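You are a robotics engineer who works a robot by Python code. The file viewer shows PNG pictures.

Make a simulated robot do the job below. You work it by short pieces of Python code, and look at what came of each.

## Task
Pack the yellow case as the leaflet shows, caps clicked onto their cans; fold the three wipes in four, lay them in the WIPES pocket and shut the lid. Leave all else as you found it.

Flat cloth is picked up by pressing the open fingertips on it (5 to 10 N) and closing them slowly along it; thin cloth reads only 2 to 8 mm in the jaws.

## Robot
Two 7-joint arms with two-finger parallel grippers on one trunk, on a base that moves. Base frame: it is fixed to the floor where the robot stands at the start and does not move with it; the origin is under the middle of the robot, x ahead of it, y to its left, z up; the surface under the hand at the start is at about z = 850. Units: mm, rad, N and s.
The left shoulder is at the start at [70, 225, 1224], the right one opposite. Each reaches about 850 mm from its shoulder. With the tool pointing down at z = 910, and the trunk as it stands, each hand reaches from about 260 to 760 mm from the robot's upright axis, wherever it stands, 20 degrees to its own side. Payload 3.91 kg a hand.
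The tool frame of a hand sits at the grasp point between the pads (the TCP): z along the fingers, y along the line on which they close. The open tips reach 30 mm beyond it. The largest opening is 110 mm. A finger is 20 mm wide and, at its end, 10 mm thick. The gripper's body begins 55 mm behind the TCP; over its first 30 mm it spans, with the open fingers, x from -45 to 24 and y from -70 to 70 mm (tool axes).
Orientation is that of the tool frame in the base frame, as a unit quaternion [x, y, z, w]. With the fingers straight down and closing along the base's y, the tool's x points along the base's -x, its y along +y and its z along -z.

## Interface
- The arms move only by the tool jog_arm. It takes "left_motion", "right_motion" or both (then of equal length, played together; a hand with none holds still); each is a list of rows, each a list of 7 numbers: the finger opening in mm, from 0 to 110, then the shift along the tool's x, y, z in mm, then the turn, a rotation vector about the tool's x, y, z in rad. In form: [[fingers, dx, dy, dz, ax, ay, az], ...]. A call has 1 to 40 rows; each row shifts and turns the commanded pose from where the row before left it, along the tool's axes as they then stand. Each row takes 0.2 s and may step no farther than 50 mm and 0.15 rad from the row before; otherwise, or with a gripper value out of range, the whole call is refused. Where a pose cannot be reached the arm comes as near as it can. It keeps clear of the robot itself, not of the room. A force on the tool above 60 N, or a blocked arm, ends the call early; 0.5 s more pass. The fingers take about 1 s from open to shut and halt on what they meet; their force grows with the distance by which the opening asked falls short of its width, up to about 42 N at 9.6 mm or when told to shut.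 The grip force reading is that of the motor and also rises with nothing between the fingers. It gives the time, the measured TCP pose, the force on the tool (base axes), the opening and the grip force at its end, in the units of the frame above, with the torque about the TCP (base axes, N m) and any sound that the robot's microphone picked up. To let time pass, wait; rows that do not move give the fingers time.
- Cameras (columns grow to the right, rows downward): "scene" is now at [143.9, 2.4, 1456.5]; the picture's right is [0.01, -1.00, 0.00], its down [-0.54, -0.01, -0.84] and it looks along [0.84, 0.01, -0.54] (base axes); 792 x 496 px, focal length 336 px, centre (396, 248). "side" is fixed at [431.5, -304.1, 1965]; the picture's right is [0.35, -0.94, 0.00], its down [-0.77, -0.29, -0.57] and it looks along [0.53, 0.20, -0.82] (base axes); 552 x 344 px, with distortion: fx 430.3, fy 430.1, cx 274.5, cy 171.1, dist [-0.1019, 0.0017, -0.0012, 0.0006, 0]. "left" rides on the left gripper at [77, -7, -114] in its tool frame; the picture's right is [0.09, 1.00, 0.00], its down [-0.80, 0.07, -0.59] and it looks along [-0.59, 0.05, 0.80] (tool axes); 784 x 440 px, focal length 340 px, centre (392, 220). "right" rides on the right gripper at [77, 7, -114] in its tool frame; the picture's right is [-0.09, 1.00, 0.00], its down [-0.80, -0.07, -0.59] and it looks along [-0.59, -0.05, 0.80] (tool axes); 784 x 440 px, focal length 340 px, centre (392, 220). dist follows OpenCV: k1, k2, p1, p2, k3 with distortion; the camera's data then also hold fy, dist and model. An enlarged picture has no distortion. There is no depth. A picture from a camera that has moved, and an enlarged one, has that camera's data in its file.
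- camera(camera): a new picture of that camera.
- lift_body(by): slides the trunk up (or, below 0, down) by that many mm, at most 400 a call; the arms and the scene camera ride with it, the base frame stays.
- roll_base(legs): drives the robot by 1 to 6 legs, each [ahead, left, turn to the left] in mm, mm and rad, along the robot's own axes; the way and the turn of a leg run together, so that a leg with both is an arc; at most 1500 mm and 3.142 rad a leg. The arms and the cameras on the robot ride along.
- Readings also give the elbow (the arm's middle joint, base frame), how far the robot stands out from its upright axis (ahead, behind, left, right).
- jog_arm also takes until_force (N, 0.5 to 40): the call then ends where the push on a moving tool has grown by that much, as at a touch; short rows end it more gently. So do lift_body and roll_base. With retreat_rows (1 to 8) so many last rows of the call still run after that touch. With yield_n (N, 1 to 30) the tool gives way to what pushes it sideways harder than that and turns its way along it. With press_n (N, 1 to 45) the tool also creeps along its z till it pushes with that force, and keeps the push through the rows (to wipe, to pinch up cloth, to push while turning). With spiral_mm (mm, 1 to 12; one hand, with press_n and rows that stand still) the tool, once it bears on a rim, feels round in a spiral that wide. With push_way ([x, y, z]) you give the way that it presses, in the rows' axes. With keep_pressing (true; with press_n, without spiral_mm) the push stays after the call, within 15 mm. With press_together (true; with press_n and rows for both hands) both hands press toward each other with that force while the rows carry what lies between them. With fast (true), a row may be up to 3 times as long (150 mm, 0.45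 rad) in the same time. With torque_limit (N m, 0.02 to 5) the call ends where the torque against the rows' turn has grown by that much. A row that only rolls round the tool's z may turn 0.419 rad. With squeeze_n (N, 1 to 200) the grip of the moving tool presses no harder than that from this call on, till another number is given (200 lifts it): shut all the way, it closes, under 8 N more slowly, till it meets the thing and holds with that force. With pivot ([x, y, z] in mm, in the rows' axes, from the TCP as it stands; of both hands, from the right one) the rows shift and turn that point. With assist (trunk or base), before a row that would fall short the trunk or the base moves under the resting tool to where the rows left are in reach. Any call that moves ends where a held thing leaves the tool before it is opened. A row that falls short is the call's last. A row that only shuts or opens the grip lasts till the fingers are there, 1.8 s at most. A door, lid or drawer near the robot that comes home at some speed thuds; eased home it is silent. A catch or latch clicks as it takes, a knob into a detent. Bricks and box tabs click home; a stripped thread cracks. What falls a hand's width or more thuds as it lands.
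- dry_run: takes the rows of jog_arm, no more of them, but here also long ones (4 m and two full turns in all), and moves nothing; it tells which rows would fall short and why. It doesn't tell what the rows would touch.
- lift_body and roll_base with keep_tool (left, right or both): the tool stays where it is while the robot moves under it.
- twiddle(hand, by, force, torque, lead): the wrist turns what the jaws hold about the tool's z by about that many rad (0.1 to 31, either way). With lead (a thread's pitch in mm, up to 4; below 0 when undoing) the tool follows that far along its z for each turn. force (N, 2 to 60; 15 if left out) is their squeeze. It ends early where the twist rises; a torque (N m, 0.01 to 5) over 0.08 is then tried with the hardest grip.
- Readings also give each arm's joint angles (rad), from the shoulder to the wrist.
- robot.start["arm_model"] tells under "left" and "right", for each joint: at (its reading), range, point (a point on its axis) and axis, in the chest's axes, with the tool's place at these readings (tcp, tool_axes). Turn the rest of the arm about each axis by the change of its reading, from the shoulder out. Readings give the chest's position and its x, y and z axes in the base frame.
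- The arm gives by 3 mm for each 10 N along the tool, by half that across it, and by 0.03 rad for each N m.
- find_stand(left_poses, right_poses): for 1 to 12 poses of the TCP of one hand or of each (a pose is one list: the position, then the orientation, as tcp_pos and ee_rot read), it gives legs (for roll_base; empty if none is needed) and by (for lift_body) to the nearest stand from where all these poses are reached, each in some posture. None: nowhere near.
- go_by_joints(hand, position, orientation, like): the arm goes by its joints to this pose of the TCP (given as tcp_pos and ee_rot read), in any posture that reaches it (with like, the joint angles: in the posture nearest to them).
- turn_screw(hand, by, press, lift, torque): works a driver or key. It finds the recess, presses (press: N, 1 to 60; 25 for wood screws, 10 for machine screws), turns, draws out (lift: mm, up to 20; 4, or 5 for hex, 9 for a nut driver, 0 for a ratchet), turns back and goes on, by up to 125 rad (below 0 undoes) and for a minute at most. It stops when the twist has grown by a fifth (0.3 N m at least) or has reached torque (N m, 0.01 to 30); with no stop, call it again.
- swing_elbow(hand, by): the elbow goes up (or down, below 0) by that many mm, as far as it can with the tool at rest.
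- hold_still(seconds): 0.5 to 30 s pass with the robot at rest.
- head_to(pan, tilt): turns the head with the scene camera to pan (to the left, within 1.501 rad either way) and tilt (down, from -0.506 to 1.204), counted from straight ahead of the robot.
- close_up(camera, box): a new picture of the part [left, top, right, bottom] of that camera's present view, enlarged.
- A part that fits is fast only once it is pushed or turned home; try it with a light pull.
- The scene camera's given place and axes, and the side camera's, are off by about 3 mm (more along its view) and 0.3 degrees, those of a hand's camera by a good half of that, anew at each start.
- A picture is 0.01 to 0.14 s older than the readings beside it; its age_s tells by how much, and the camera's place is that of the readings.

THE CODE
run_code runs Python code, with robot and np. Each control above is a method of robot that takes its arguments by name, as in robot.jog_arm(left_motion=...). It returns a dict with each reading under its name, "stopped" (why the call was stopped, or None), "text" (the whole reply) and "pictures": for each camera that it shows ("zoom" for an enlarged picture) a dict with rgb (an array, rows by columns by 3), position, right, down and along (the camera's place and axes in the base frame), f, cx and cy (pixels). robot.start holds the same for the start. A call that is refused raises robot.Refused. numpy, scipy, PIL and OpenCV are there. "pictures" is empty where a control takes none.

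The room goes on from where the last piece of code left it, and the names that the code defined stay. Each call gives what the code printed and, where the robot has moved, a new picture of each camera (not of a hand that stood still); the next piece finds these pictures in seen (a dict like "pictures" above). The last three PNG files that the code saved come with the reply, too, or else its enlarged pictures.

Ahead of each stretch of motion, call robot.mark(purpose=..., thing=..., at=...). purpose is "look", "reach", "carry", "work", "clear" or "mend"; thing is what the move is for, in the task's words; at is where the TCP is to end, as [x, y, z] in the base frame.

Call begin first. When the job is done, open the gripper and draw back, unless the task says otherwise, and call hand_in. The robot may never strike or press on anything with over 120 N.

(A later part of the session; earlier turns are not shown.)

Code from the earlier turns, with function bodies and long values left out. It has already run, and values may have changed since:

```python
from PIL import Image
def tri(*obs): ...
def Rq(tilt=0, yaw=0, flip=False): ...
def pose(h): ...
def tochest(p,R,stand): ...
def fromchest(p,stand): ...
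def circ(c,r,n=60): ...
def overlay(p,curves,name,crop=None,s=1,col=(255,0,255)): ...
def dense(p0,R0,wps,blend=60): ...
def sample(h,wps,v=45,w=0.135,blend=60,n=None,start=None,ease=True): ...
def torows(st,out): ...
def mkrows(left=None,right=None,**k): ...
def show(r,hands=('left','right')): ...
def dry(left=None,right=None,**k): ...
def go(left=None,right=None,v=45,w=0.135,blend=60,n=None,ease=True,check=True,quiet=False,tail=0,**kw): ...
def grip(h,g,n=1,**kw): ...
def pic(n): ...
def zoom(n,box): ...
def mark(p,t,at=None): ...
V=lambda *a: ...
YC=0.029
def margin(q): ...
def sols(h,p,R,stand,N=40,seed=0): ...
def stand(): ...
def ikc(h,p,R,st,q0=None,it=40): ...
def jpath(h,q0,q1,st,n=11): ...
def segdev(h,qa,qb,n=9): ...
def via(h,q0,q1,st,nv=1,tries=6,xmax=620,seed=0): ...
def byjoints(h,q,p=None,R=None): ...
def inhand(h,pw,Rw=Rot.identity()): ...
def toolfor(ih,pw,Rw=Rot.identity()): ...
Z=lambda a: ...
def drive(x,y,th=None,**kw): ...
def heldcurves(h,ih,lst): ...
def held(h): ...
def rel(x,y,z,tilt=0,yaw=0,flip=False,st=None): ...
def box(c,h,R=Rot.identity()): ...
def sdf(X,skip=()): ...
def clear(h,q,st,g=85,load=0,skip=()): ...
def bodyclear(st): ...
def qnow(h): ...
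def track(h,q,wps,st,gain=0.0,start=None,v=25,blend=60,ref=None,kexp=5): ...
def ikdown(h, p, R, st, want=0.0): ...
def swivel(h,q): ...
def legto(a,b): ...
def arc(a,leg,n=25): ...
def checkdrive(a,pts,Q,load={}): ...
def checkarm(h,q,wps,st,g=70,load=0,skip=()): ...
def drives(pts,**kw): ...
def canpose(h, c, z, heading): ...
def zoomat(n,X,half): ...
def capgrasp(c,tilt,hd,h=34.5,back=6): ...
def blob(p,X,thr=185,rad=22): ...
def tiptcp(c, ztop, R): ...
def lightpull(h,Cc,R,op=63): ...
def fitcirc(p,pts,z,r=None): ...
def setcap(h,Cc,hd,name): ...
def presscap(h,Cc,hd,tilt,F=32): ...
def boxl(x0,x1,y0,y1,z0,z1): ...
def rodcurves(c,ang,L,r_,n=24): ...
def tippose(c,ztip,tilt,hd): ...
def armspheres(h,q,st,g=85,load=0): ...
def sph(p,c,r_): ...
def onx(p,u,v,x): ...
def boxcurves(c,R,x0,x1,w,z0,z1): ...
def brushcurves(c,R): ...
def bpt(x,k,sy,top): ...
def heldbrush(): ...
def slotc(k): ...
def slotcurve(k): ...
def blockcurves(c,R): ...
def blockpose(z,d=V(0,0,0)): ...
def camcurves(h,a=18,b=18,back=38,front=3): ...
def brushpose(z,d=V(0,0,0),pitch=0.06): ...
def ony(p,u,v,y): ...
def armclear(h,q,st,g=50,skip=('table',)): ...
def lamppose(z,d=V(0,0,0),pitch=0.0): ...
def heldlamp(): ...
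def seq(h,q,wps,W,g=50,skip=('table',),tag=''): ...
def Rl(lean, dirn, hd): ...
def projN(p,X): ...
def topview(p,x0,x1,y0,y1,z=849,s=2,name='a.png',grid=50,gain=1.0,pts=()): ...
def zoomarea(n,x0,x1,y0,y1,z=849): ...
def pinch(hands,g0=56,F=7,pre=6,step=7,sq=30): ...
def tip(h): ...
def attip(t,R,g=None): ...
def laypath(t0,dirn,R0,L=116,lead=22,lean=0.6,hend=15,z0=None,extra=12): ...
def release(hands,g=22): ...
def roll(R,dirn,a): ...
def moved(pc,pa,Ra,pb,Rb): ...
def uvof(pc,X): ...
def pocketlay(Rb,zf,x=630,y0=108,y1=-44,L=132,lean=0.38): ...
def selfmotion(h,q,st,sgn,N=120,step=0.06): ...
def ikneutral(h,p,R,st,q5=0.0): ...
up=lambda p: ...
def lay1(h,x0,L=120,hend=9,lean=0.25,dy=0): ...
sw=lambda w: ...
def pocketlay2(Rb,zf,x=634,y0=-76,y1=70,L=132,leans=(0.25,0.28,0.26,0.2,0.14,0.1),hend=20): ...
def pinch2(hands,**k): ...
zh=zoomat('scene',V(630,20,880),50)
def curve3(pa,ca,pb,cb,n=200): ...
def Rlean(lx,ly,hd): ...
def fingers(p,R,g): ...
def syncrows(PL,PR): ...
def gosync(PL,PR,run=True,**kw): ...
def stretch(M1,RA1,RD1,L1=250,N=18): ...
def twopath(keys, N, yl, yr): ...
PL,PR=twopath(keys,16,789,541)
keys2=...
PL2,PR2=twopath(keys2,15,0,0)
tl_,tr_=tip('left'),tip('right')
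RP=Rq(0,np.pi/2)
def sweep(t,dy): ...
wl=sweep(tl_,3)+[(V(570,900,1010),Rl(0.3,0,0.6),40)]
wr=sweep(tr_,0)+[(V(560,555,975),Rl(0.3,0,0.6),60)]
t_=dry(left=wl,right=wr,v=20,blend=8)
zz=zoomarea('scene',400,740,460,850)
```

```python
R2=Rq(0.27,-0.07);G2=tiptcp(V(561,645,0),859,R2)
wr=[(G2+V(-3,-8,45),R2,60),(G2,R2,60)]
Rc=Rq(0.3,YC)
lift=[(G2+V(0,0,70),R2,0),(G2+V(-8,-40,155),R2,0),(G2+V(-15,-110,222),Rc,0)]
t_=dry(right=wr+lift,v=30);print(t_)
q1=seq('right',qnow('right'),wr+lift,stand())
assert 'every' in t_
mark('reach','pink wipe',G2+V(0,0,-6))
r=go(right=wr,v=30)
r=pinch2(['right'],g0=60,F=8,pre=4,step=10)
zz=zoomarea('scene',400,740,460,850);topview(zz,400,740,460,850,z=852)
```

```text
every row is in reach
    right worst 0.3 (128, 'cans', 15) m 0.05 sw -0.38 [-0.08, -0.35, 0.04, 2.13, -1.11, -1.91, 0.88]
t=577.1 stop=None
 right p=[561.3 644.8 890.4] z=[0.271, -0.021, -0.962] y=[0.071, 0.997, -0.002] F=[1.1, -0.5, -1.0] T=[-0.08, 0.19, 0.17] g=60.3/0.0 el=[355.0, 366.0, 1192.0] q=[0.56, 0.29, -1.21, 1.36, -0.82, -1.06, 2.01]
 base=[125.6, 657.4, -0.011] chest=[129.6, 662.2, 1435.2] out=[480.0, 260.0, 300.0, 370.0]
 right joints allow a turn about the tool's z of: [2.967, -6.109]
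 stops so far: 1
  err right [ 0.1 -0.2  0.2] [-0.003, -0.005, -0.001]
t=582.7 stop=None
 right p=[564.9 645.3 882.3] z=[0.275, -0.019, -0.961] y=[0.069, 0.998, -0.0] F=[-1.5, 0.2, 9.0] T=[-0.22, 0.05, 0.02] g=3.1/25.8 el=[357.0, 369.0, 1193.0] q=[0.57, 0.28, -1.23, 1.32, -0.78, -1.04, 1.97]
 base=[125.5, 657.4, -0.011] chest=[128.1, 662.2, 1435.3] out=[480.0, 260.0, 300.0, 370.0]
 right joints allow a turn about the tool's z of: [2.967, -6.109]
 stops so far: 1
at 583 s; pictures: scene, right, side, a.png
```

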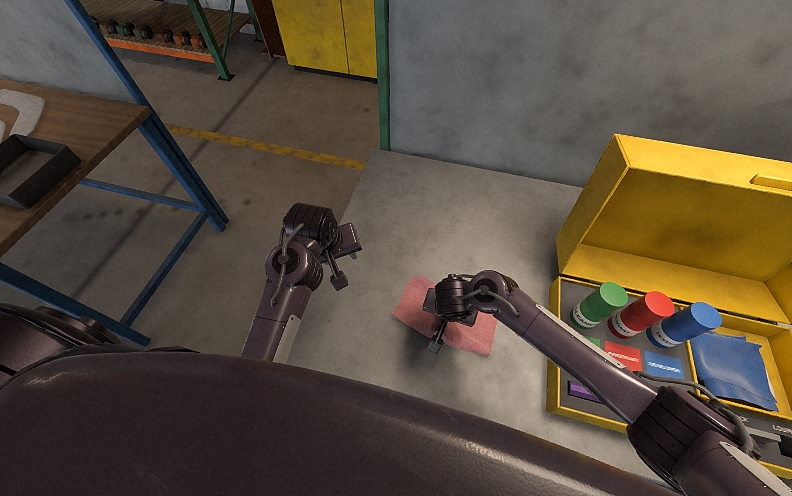

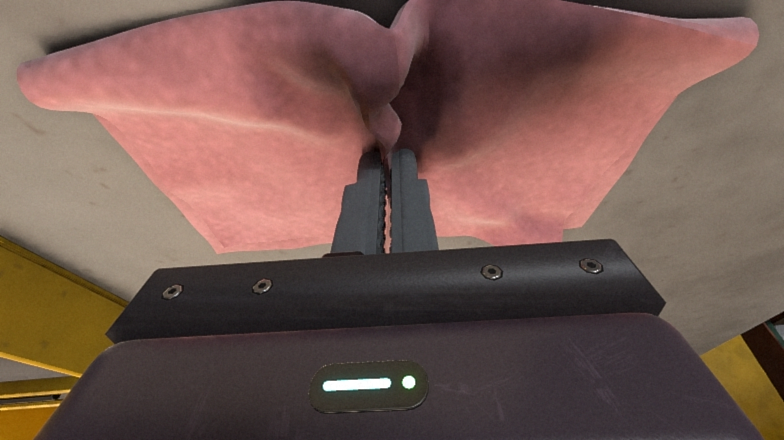

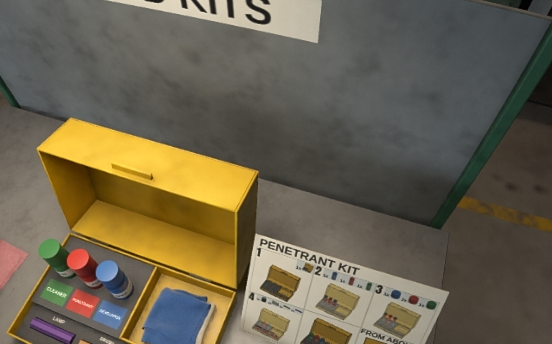

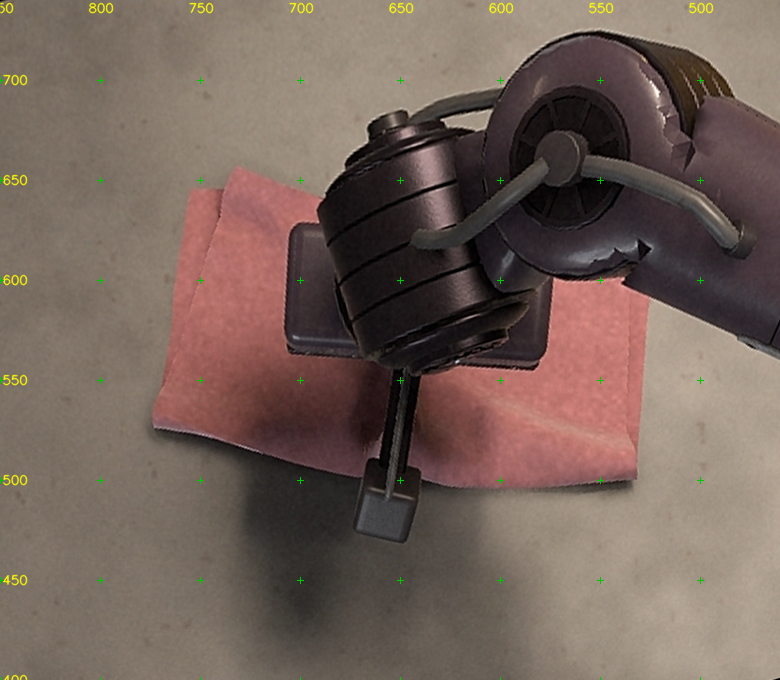

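```python
p,R=pose('right')
lift=[(p+V(0,0,70),R2,0),(p+V(-8,-40,158),R2,0),(p+V(-18,-110,226),Rc,0)]
mark('carry','pink wipe',V(625,-48,915))
r=go(right=lift,v=24)
hb1=zoomat('scene',tip('right')+V(0,0,-70),50);Image.fromarray(np.clip(hb1['rgb']*1.3,0,255).astype(np.uint8)).save('a.png');hbp1=pose('right')
hs1=zoomat('side',tip('right')+V(0,0,-70),50);Image.fromarray(np.clip(hs1['rgb']*1.3,0,255).astype(np.uint8)).save('b.png')
```

```text
t=587.0 stop=None
 right p=[ 548.7  534.2 1103.8] z=[0.285, 0.004, -0.959] y=[-0.028, 1.0, -0.004] F=[0.8, 1.0, -2.8] T=[-0.19, 0.11, -0.17] g=3.1/25.5 el=[185.0, 423.0, 1135.0] q=[-0.09, 0.06, -0.29, 2.17, -0.21, -1.79, 0.45]
 base=[125.6, 657.4, -0.011] chest=[128.8, 662.0, 1435.5] out=[480.0, 260.0, 300.0, 300.0]
 right joints allow a turn about the tool's z of: [3.142, 0.0]
 stops so far: 1
  err right [ 1.8 -1.1 -4.5] [-0.004, 0.011, -0.001]
at 589 s; pictures: scene, right, side, a.png, b.png
```

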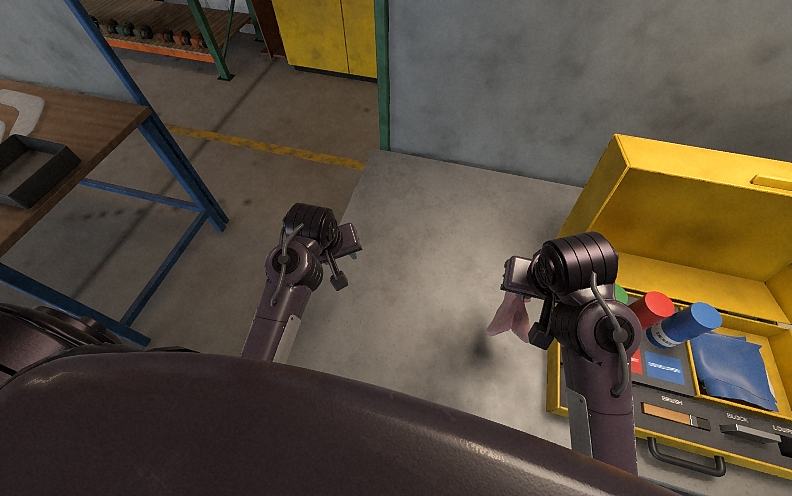

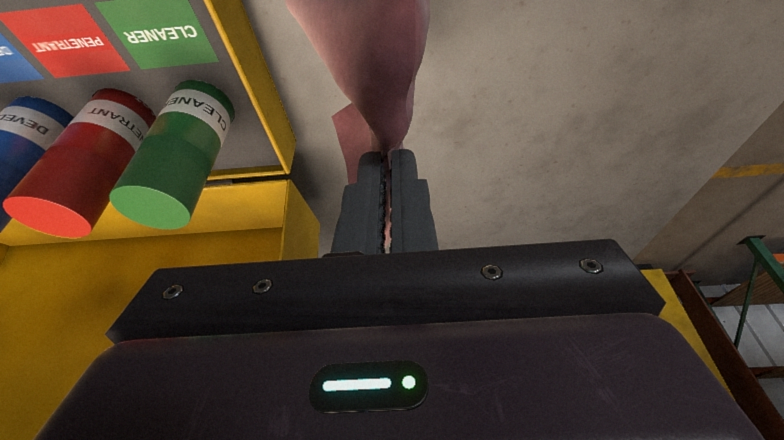

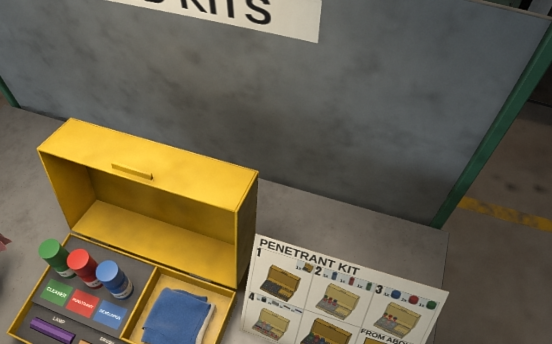

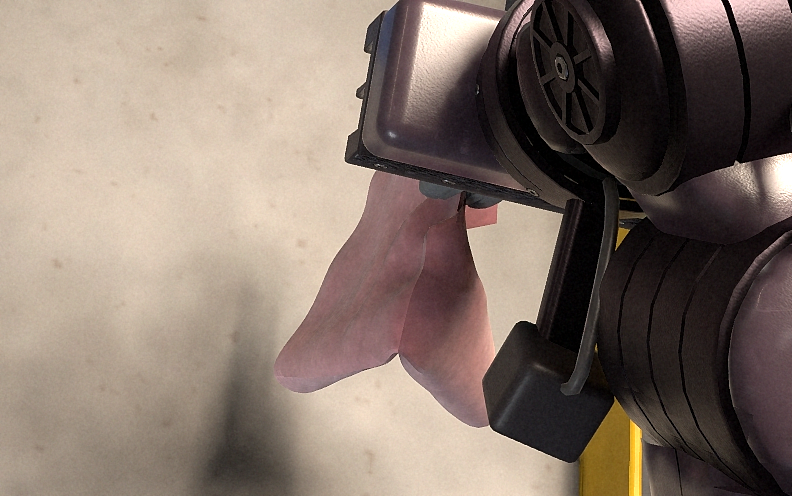

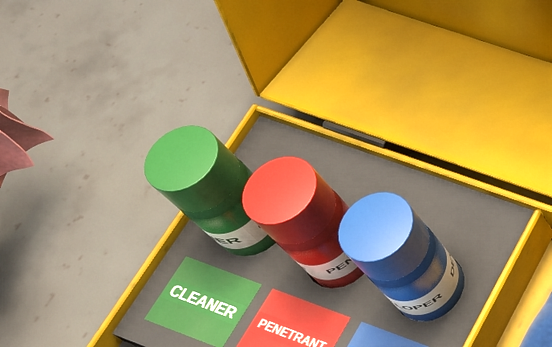

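```python
zsS=zoomat('side',V(610,20,880),40);Image.fromarray(np.clip(zsS['rgb']*1.3,0,255).astype(np.uint8)).save('a.png')
zhS=zoomat('scene',V(620,20,880),42);Image.fromarray(np.clip(zhS['rgb']*1.3,0,255).astype(np.uint8)).save('b.png')
Image.fromarray(np.clip(zh['rgb']*1.3,0,255).astype(np.uint8)).save('c.png')
```

```text
at 589 s; pictures: a.png, b.png, c.png
```

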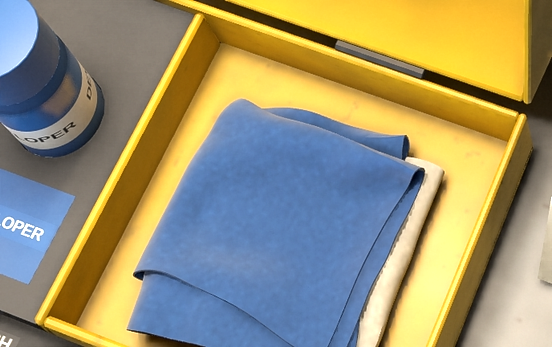

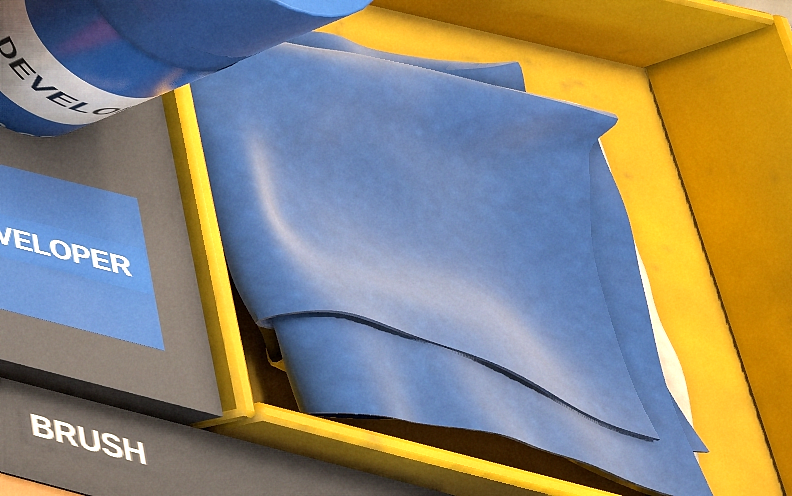

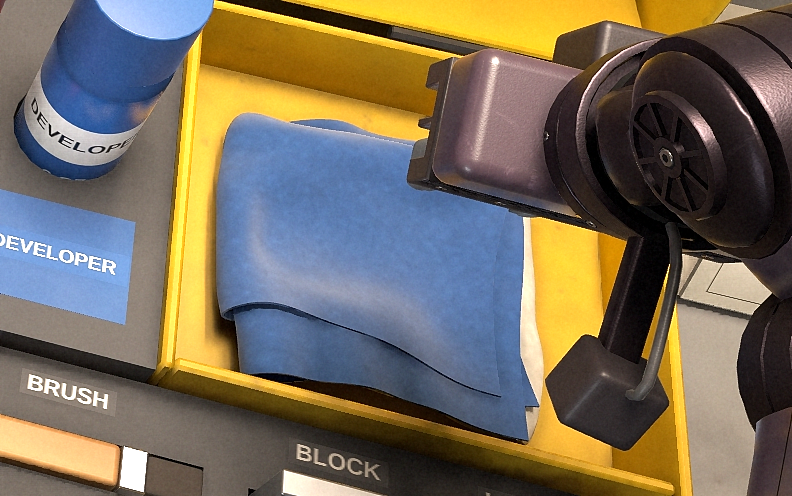

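```python
print('upper edge',curve3(zhS,[(262,322),(300,313),(340,314),(400,335),(470,356),(540,392),(600,423),(658,438)],zsS,[(134,275),(150,270),(180,277),(210,292),(245,312),(280,336),(300,347)]))
print('corner',tri((zhS,658,438),(zh,501,396)),tri((zhS,618,118),(zsS,425,172)),tri((zhS,520,64),(zsS,408,137)),tri((zhS,707,451),(zh,539,406)))
print('far edge',curve3(zhS,[(300,45),(400,62),(500,86)],zsS,[(245,100),(280,115),(330,135),(380,153),(425,172)]))
```

```text
upper edge [([583.0, 76.0, 850.0], 0.0), ([574.0, 91.0, 886.0], 0.0), ([573.0, 86.0, 898.0], 0.0), ([578.0, 55.0, 883.0], 0.0), ([576.0, 36.0, 887.0], 0.0), ([572.0, 10.0, 881.0], 0.0), ([569.0, -13.0, 876.0], 0.2), ([566.0, -17.0, 890.0], 2.2)]
corner (array([568.4, -29. , 878. ]), [0.1, 0.1]) (array([687.1, -40.3, 884.6]), [0.3, 0.3]) (array([705.5, -18.5, 875.2]), [0.2, 0.2]) (array([570.1, -47.3, 874.9]), [0.0, 0.0])
far edge [([690.0, 61.0, 874.0], 0.0), ([687.0, 35.0, 885.0], 0.0), ([687.0, 2.0, 887.0], 0.0)]
at 589 s; pictures: none, as the robot has not moved
```

```python
Wd=(65,285,0)
checkdrive(stand(),[Wd],{'left':qnow('left'),'right':qnow('right')})
mark('carry','pink wipe',V(625,-48,915))
r=drives([Wd])
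t=tip('right');print(t)
hb2=zoomat('scene',t+V(0,0,-70),50);Image.fromarray(np.clip(hb2['rgb']*1.3,0,255).astype(np.uint8)).save('a.png')
hs2=zoomat('side',t+V(0,0,-70),45);Image.fromarray(np.clip(hs2['rgb']*1.3,0,255).astype(np.uint8)).save('b.png')
```

```text
to (65, 285) leg [-58.55, -372.73, 0.01] body (317, 'table') {'left': (117, 'case', 20), 'right': (74, 'cans', 20)}
t=592.0 stop=None
 left p=[ 507.4  536.9 1009.9] z=[0.299, -0.001, -0.954] y=[-0.548, 0.818, -0.172] F=[0.9, -0.8, 0.3] T=[0.21, 0.31, 0.01] g=39.8/0.0 el=[93.0, 505.0, 1138.0] q=[-0.21, -0.04, 0.08, 1.99, -0.03, -1.47, 0.54]
 right p=[ 491.   169.7 1104.1] z=[0.285, 0.008, -0.958] y=[-0.042, 0.999, -0.004] F=[0.6, 0.8, -1.9] T=[-0.21, 0.16, -0.04] g=3.1/25.8 el=[129.0, 54.0, 1135.0] q=[-0.09, 0.06, -0.29, 2.17, -0.21, -1.79, 0.45]
 base=[65.2, 295.8, 0.004] chest=[69.8, 290.7, 1435.5] out=[480.0, 260.0, 300.0, 300.0]
 stops so far: 1
[ 499.5  169.9 1075.3]
at 594 s; pictures: scene, right, left, side, a.png, b.png
```

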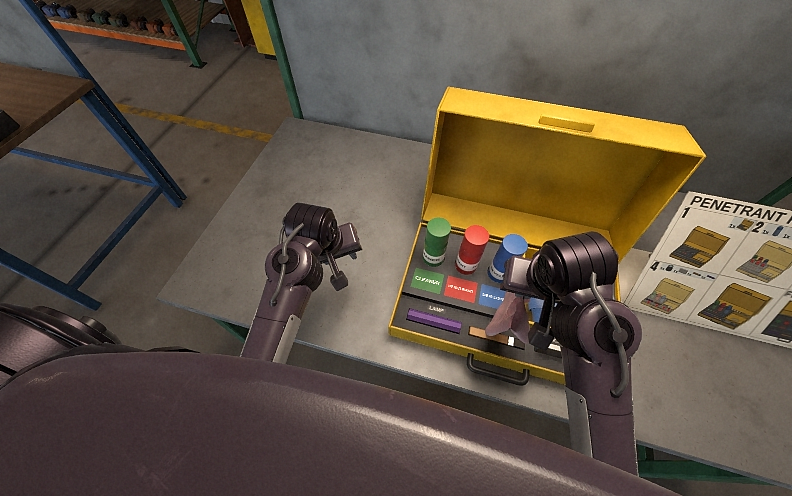

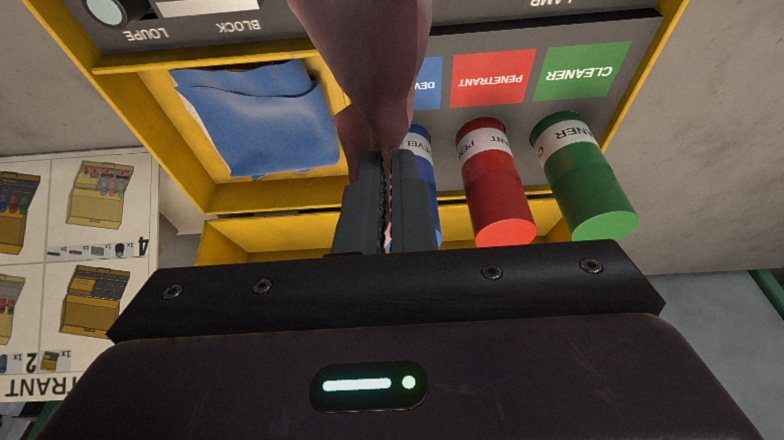

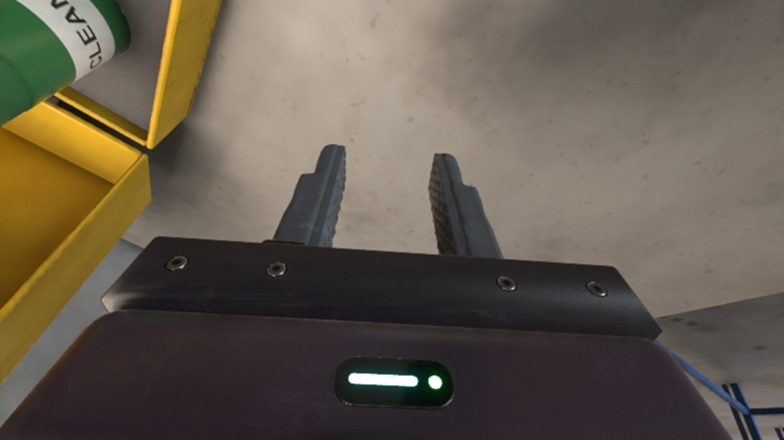

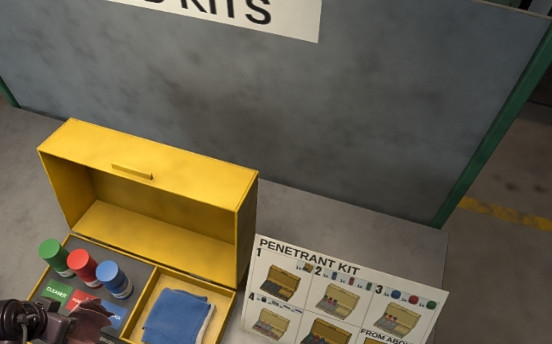

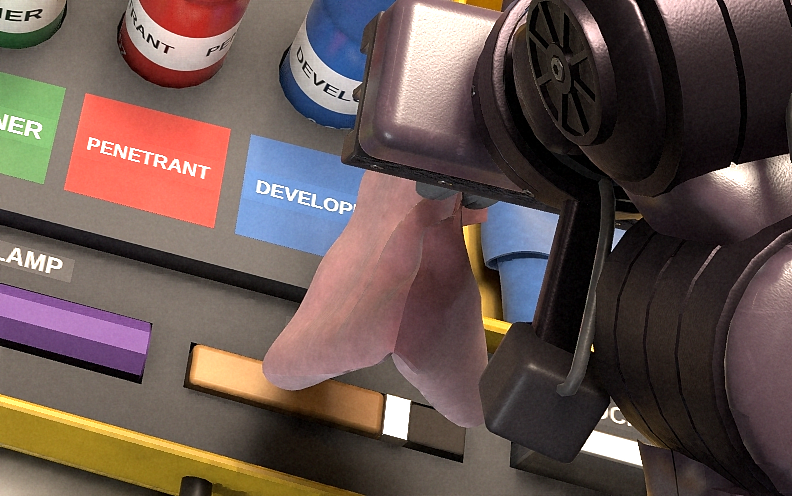

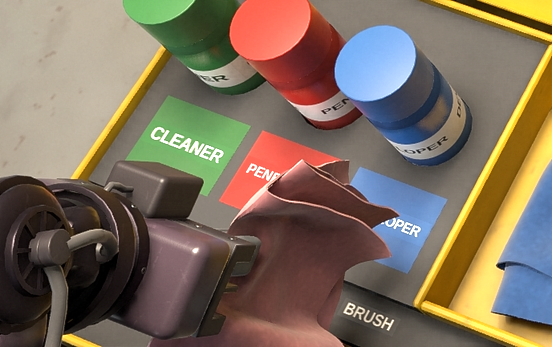

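```python
hbp2=pose('right')
for tl in (0.3,0.38,0.46):
    carry=[attip(V(535,70,1078),Rq(tl,YC),0),attip(V(630,-10,1062),Rq(0.29,YC),0)]
    t_=dry(right=carry,v=26,blend=40);print(tl,t_)
    if 'every' in t_:break
r=go(right=carry,v=24,blend=40)
t=tip('right');print(t)
hb3=zoomat('scene',t+V(0,0,-70),50);Image.fromarray(np.clip(hb3['rgb']*1.3,0,255).astype(np.uint8)).save('a.png')
hs3=zoomat('side',t+V(0,0,-70),45);Image.fromarray(np.clip(hs3['rgb']*1.3,0,255).astype(np.uint8)).save('b.png')
```

```text
0.3 right hand would fall short: row 2, 3, 4, 5, 6, 7, 8, 9, 10, 11 (row 2: the arm would meet the robot's body; short by 11.0 mm and 0.0 rad; another posture of the arm reaches the last pose; with assist the robot looks for a place from which the rows are in reach)
0.38 right hand would fall short: row 4, 5, 6, 7, 8, 9, 10, 11 (row 4: the arm would meet the robot's body; short by 24.0 mm and 0.017 rad; another posture of the arm reaches the last pose; with assist the robot looks for a place from which the rows are in reach)
0.46 right hand would fall short: row 8, 9, 10, 11 (row 8: the arm would meet the robot's body; short by 11.0 mm and 0.017 rad; another posture of the arm reaches the last pose; with assist the robot looks for a place from which the rows are in reach)
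Traceback (most recent call last):
  File "code213", line 6, in <module>
    r=go(right=carry,v=24,blend=40)
  File "code16", line 70, in go
    if 'every row is in reach' not in t: raise RuntimeError(t)
                                         ^^^^^^^^^^^^^^^^^^^^^
RuntimeError: right hand would fall short: row 9, 10, 11, 12 (row 9: the arm would meet the robot's body; short by 15.0 mm and 0.017 rad; another posture of the arm reaches the last pose; with assist the robot looks for a place from which the rows are in reach)
at 594 s; pictures: scene, side
```

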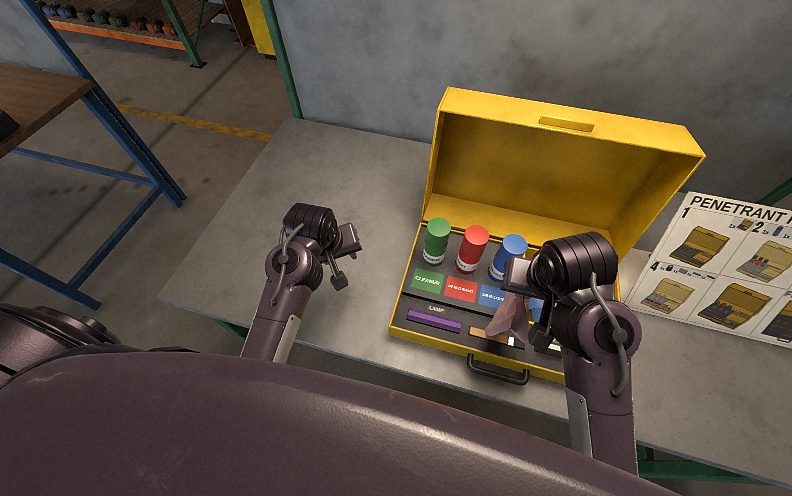

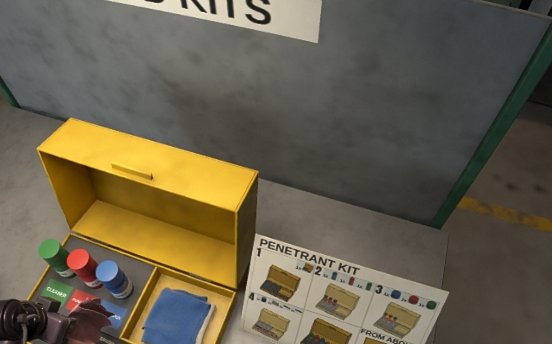

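```python
ok=None
for tl,e,ye in [(0.46,0.33,-45),(0.48,0.36,-45),(0.5,0.4,-30)]:
    carry=[attip(V(530,100,1078),Rq(tl,YC),0),attip(V(630,ye,1058),Rq(e,YC),0)]
    t_=dry(right=carry,v=24,blend=40);print(tl,t_)
    if 'every' in t_:ok=True;break
assert ok
r=go(right=carry,v=24,blend=40)
t=tip('right');print(t)
hb3=zoomat('scene',t+V(0,0,-70),50);Image.fromarray(np.clip(hb3['rgb']*1.3,0,255).astype(np.uint8)).save('a.png')
hs3=zoomat('side',t+V(0,0,-70),45);Image.fromarray(np.clip(hs3['rgb']*1.3,0,255).astype(np.uint8)).save('b.png')
```

```text
0.46 every row is in reach
t=598.1 stop=None
 right p=[ 620.   -44.4 1085.7] z=[0.325, 0.011, -0.946] y=[-0.029, 1.0, 0.001] F=[-0.6, 1.0, 0.4] T=[-0.17, 0.09, 0.07] g=3.1/26.2 el=[237.0, 76.0, 1152.0] q=[0.28, -0.05, 0.4, 1.71, -0.26, -1.64, -0.16]
 base=[65.2, 295.7, 0.004] chest=[70.8, 290.9, 1435.5] out=[580.0, 260.0, 300.0, 400.0]
 right joints allow a turn about the tool's z of: [4.363, -3.665]
 stops so far: 1
  err right [-0.3  0.9 -0.7] [0.001, -0.002, -0.0]
[ 629.8  -44.1 1057.3]
at 598 s; pictures: scene, right, side, a.png, b.png
```

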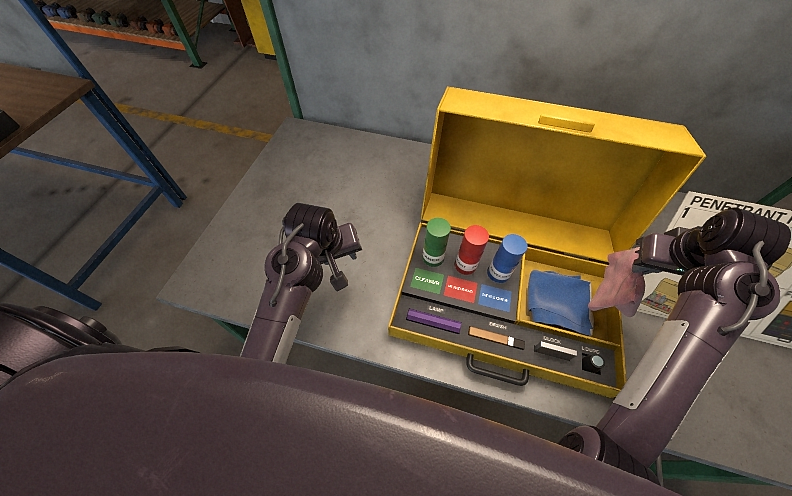

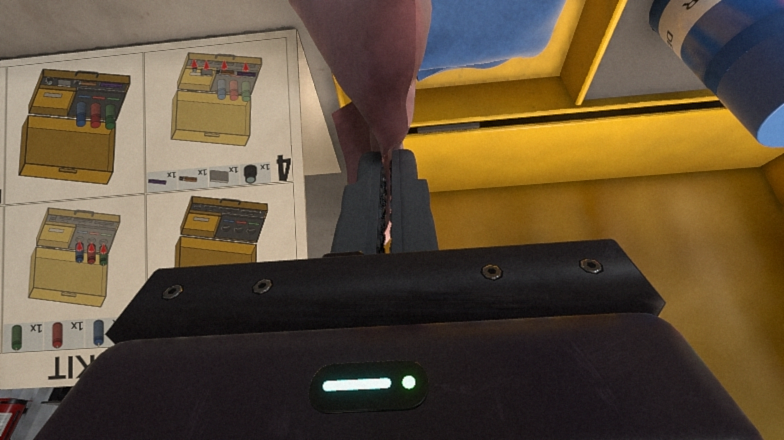

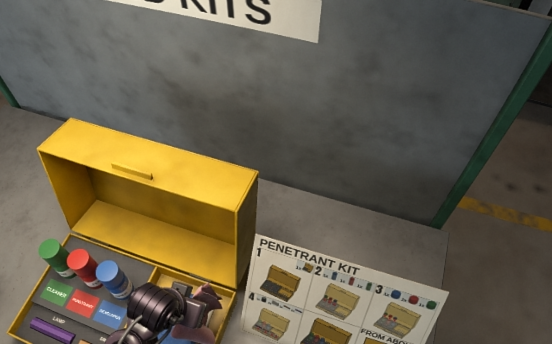

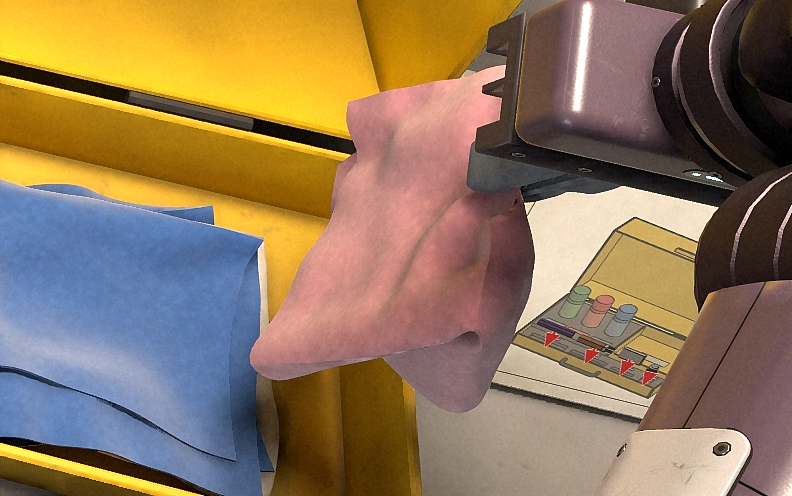

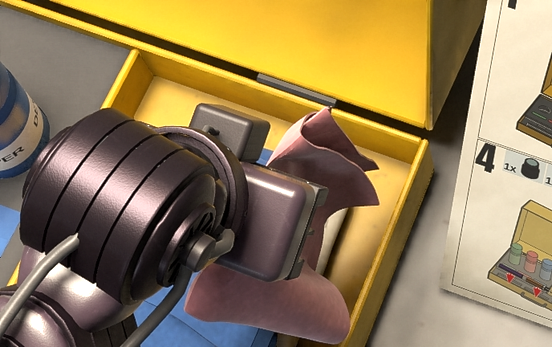

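```python
for nm,a,b in[('left leg',(256,365),(189,305)),('right leg',(462,405),(338,338))]:
    X,e=tri((hb3,*a),(hs3,*b));print(nm,X,X-t,e)
p3,R3=pose('right');c2=moved(hb2,hbp2[0],hbp2[1],p3,R3)
for nm,a,b in[('left leg',(270,378),(256,367)),('crotch',(393,352),(478,333)),('right',(470,422),(462,405))]:
    X,e=tri((c2,*a),(hb3,*b));print(nm,X-t,e)
prr=pic('right');print(tri((prr,334,117),(hs3,379,204))[0]-t,tri((prr,352,104),(hs3,379,168))[0]-t)
print(curve3(hb3,[(348,102)],hs3,[(268,165),(290,130),(305,113),(331,108)]),curve3(hb3,[(348,102)],hs2,[(268,165),(290,130)]) if False else '')
```

```text
left leg [574.9  -1.3 955.9] [ -54.9   42.8 -101.4] [0.5, 0.5]
right leg [591.3 -93.3 941.8] [ -38.5  -49.2 -115.6] [0.1, 0.1]
left leg [ -40.9   32.  -125.3] [0.6, 0.6]
crotch [-78.1  15.2   5.6] [0.7, 0.7]
right [ -43.7  -43.6 -106.3] [0.1, 0.1]
[ 41.5 -42.5 -94.8] [  69.1  -29.1 -138.2]
[([701.0, -25.0, 989.0], 0.2)]
at 598 s; pictures: none, as the robot has not moved
```

```python
Rb=Rq(0.3,YC)
pts=[(608,-128,1040,0.18),(604,-142,992,0.24),(612,-95,976,0.27),(626,-30,970,0.25),(633,20,953,0.18),(633,52,927,0.13),(633,67,906,0.1)]
lay=[attip(V(x,y,z),roll(Rb,-np.pi/2+YC,a),0) for x,y,z,a in pts]
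seq('right',qnow('right'),lay,stand(),g=10,skip=('table','case'));t_=dry(right=lay,v=18,blend=20);print(t_);assert 'every' in t_
mark('carry','pink wipe',lay[-1][0])
r=go(right=lay[:3],v=18,blend=20)
hb4=zoomat('scene',V(620,-70,920),50);Image.fromarray(np.clip(hb4['rgb']*1.2,0,255).astype(np.uint8)).save('a.png')
hs4=zoomat('side',V(620,-70,920),45);Image.fromarray(np.clip(hs4['rgb']*1.2,0,255).astype(np.uint8)).save('b.png')
```

```text
right worst 0.0 (14, 'cans', 14) m 0.38 sw 0.18 [0.17, 0.12, -0.15, 1.39, -0.03, -1.25, 0.13]
every row is in reach
t=601.0 stop=None
 right p=[ 603.1  -87.4 1004.1] z=[0.307, -0.245, -0.919] y=[-0.033, 0.963, -0.268] F=[-1.5, -1.1, -1.0] T=[0.09, -0.27, 0.24] g=3.1/25.5 el=[184.0, -12.0, 1149.0] q=[0.09, 0.26, 0.11, 1.6, -0.14, -1.38, -0.02]
 base=[65.2, 295.7, 0.004] chest=[70.6, 290.4, 1435.5] out=[560.0, 260.0, 300.0, 420.0]
 right joints allow a turn about the tool's z of: [2.967, -4.712]
 stops so far: 1
  err right [0.2 0.2 0.5] [-0.001, -0.003, 0.006]
at 601 s; pictures: scene, right, side, a.png, b.png
```

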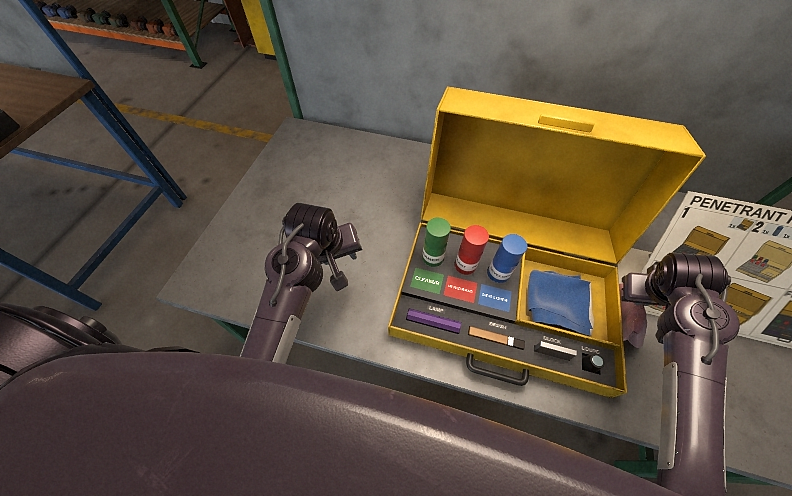

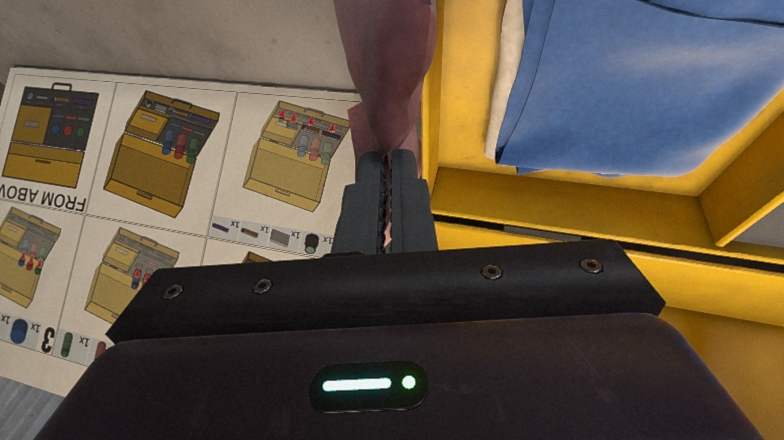

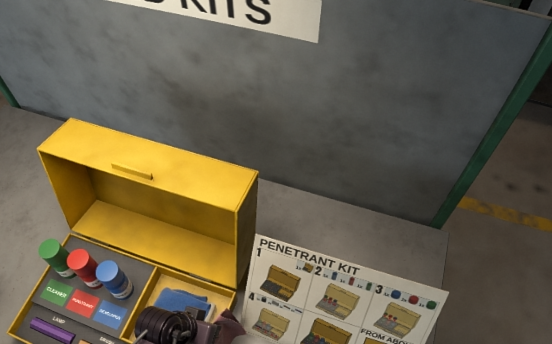

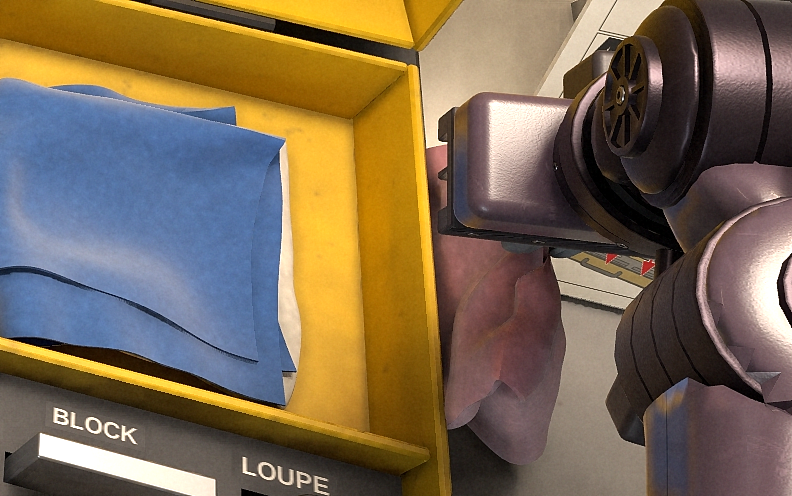

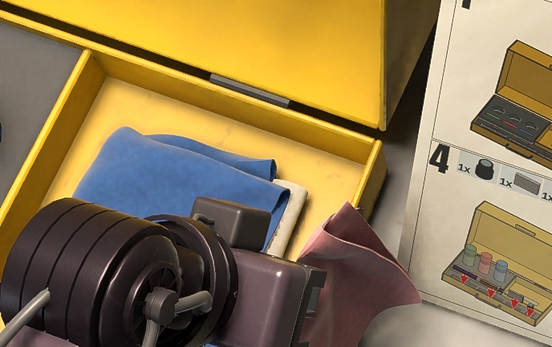

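```python
mark('carry','pink wipe',lay[-1][0])
r=go(right=lay[3:],v=17,blend=20)
hb4=zoomat('scene',V(630,20,880),50);Image.fromarray(np.clip(hb4['rgb']*1.2,0,255).astype(np.uint8)).save('a.png')
hs4=zoomat('side',V(630,20,880),45);Image.fromarray(np.clip(hs4['rgb']*1.2,0,255).astype(np.uint8)).save('b.png')
```

```text
t=604.9 stop=None
 right p=[624.5  69.  934.6] z=[0.294, -0.091, -0.951] y=[-0.025, 0.994, -0.103] F=[-0.1, 0.9, -0.4] T=[-0.15, -0.05, 0.06] g=3.1/25.5 el=[210.0, 35.0, 1145.0] q=[0.18, 0.12, -0.17, 1.39, -0.01, -1.26, 0.14]
 base=[65.2, 295.7, 0.004] chest=[70.8, 291.2, 1435.5] out=[580.0, 260.0, 300.0, 310.0]
 right joints allow a turn about the tool's z of: [1.571, -5.585]
 stops so far: 1
  err right [ 0.4 -0.6  0.1] [-0.003, 0.004, -0.004]
at 605 s; pictures: scene, right, side, a.png, b.png
```

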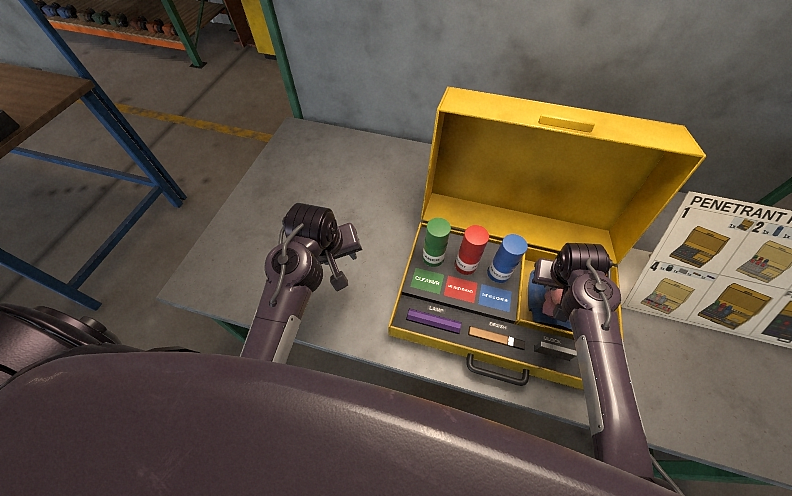

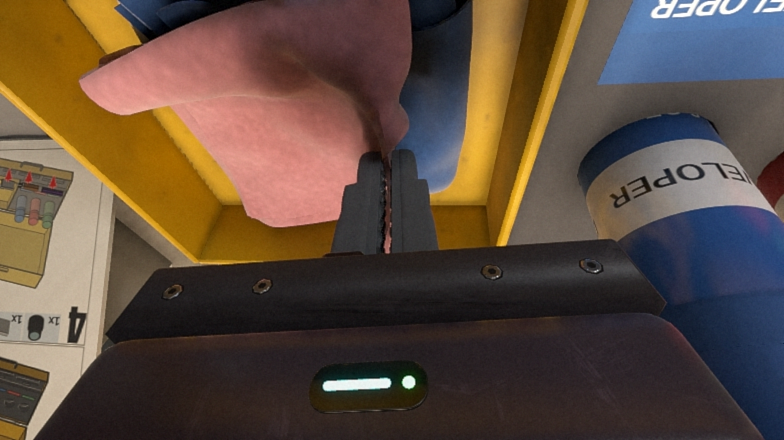

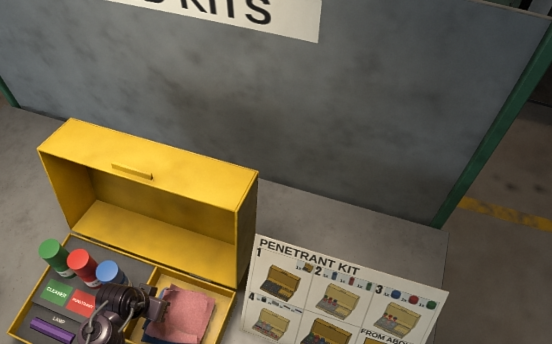

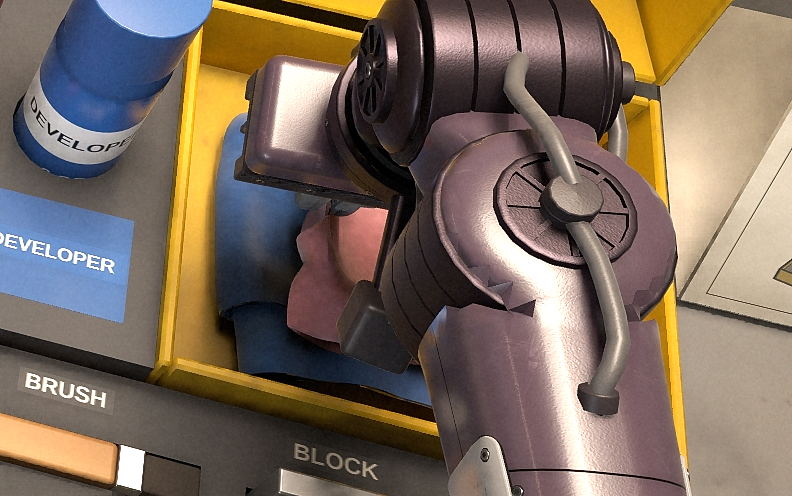

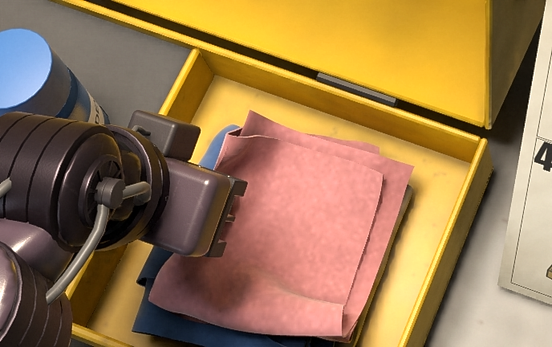

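```python
t=tip('right')
wr=[attip(t+V(0,22,-2),roll(Rb,np.pi/2,0.13),16),attip(t+V(-2,23,40),roll(Rb,np.pi/2,0.13),16),attip(V(590,10,1020),Rq(0.5,0),20),attip(V(570,-70,1110),Rq(0.8,0),20)]
seq('right',qnow('right'),wr,stand(),g=18,skip=('table','case'));t_=dry(right=wr,v=20,blend=8);print(t_);assert 'every' in t_
mark('clear','pink wipe',wr[-1][0])
release(['right'],16)
r=go(right=wr,v=20,blend=8)
zhF=zoomat('scene',V(630,20,880),46);Image.fromarray(np.clip(zhF['rgb']*1.2,0,255).astype(np.uint8)).save('a.png')
zsF=zoomat('side',V(625,20,880),42);Image.fromarray(np.clip(zsF['rgb']*1.2,0,255).astype(np.uint8)).save('b.png')
```

```text
right worst 0.1 (10, 'cans', 14) m 0.05 sw -0.48 [0.26, -0.35, 1.02, 2.06, -1.3, -1.28, 0.26]
every row is in reach
t=611.7 stop=None
 right p=[ 548.3  -70.9 1130.1] z=[0.715, -0.003, -0.699] y=[0.004, 1.0, -0.0] F=[2.5, 1.5, -1.2] T=[-0.31, 0.34, -0.17] g=20.2/0.1 el=[107.0, -26.0, 1151.0] q=[-0.17, 0.28, 0.54, 2.1, -1.12, -0.91, 0.91]
 base=[65.2, 295.7, 0.004] chest=[69.8, 290.2, 1435.3] out=[510.0, 260.0, 300.0, 470.0]
 right joints allow a turn about the tool's z of: [1.571, -4.712]
 stops so far: 1
  err right [-0.2 -0.9 -0.8] [-0.0, 0.003, -0.004]
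at 612 s; pictures: scene, right, side, a.png, b.png
```

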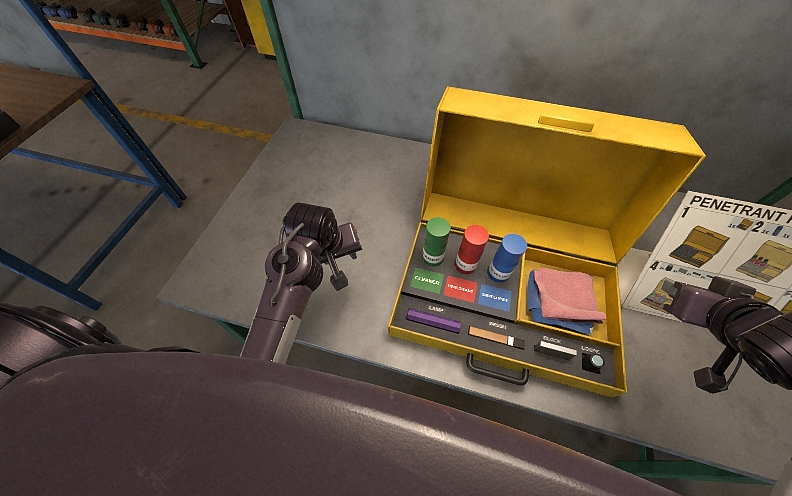

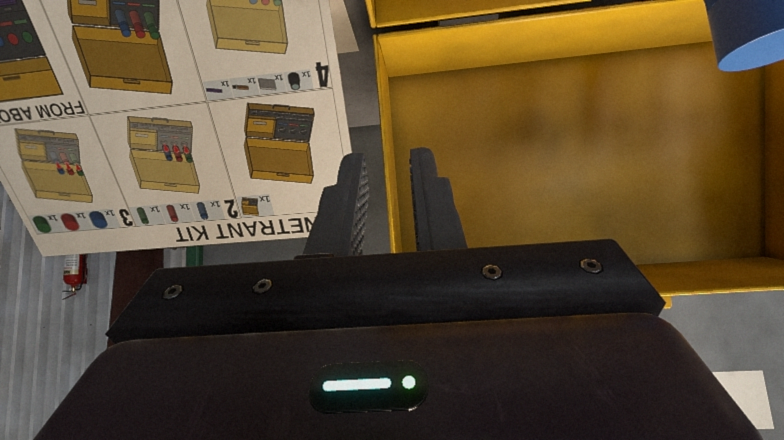

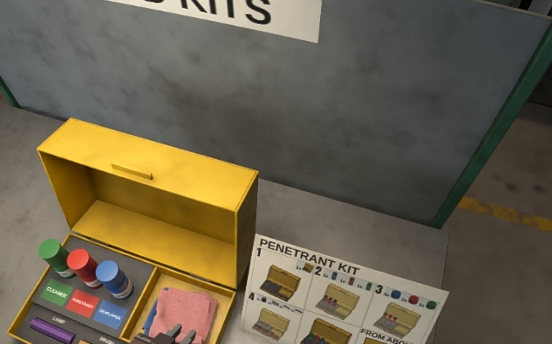

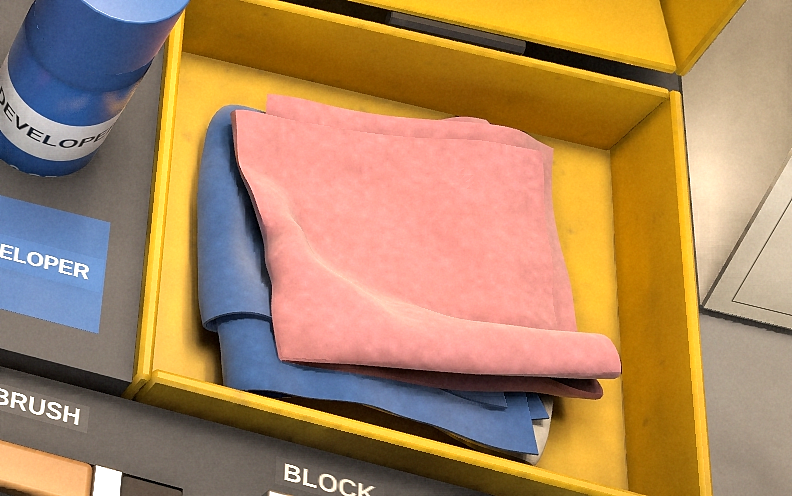

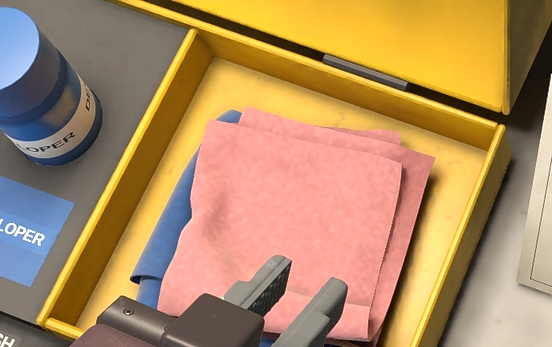

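```python
from PIL import Image
ps=pic('scene'); pd=pic('side')
Image.fromarray(ps['rgb']).resize((1584,992),Image.LANCZOS).save('s.png')
Image.fromarray(pd['rgb']).resize((1656,1032),Image.LANCZOS).save('d.png')
```

```text
at 612 s; pictures: s.png, d.png
```

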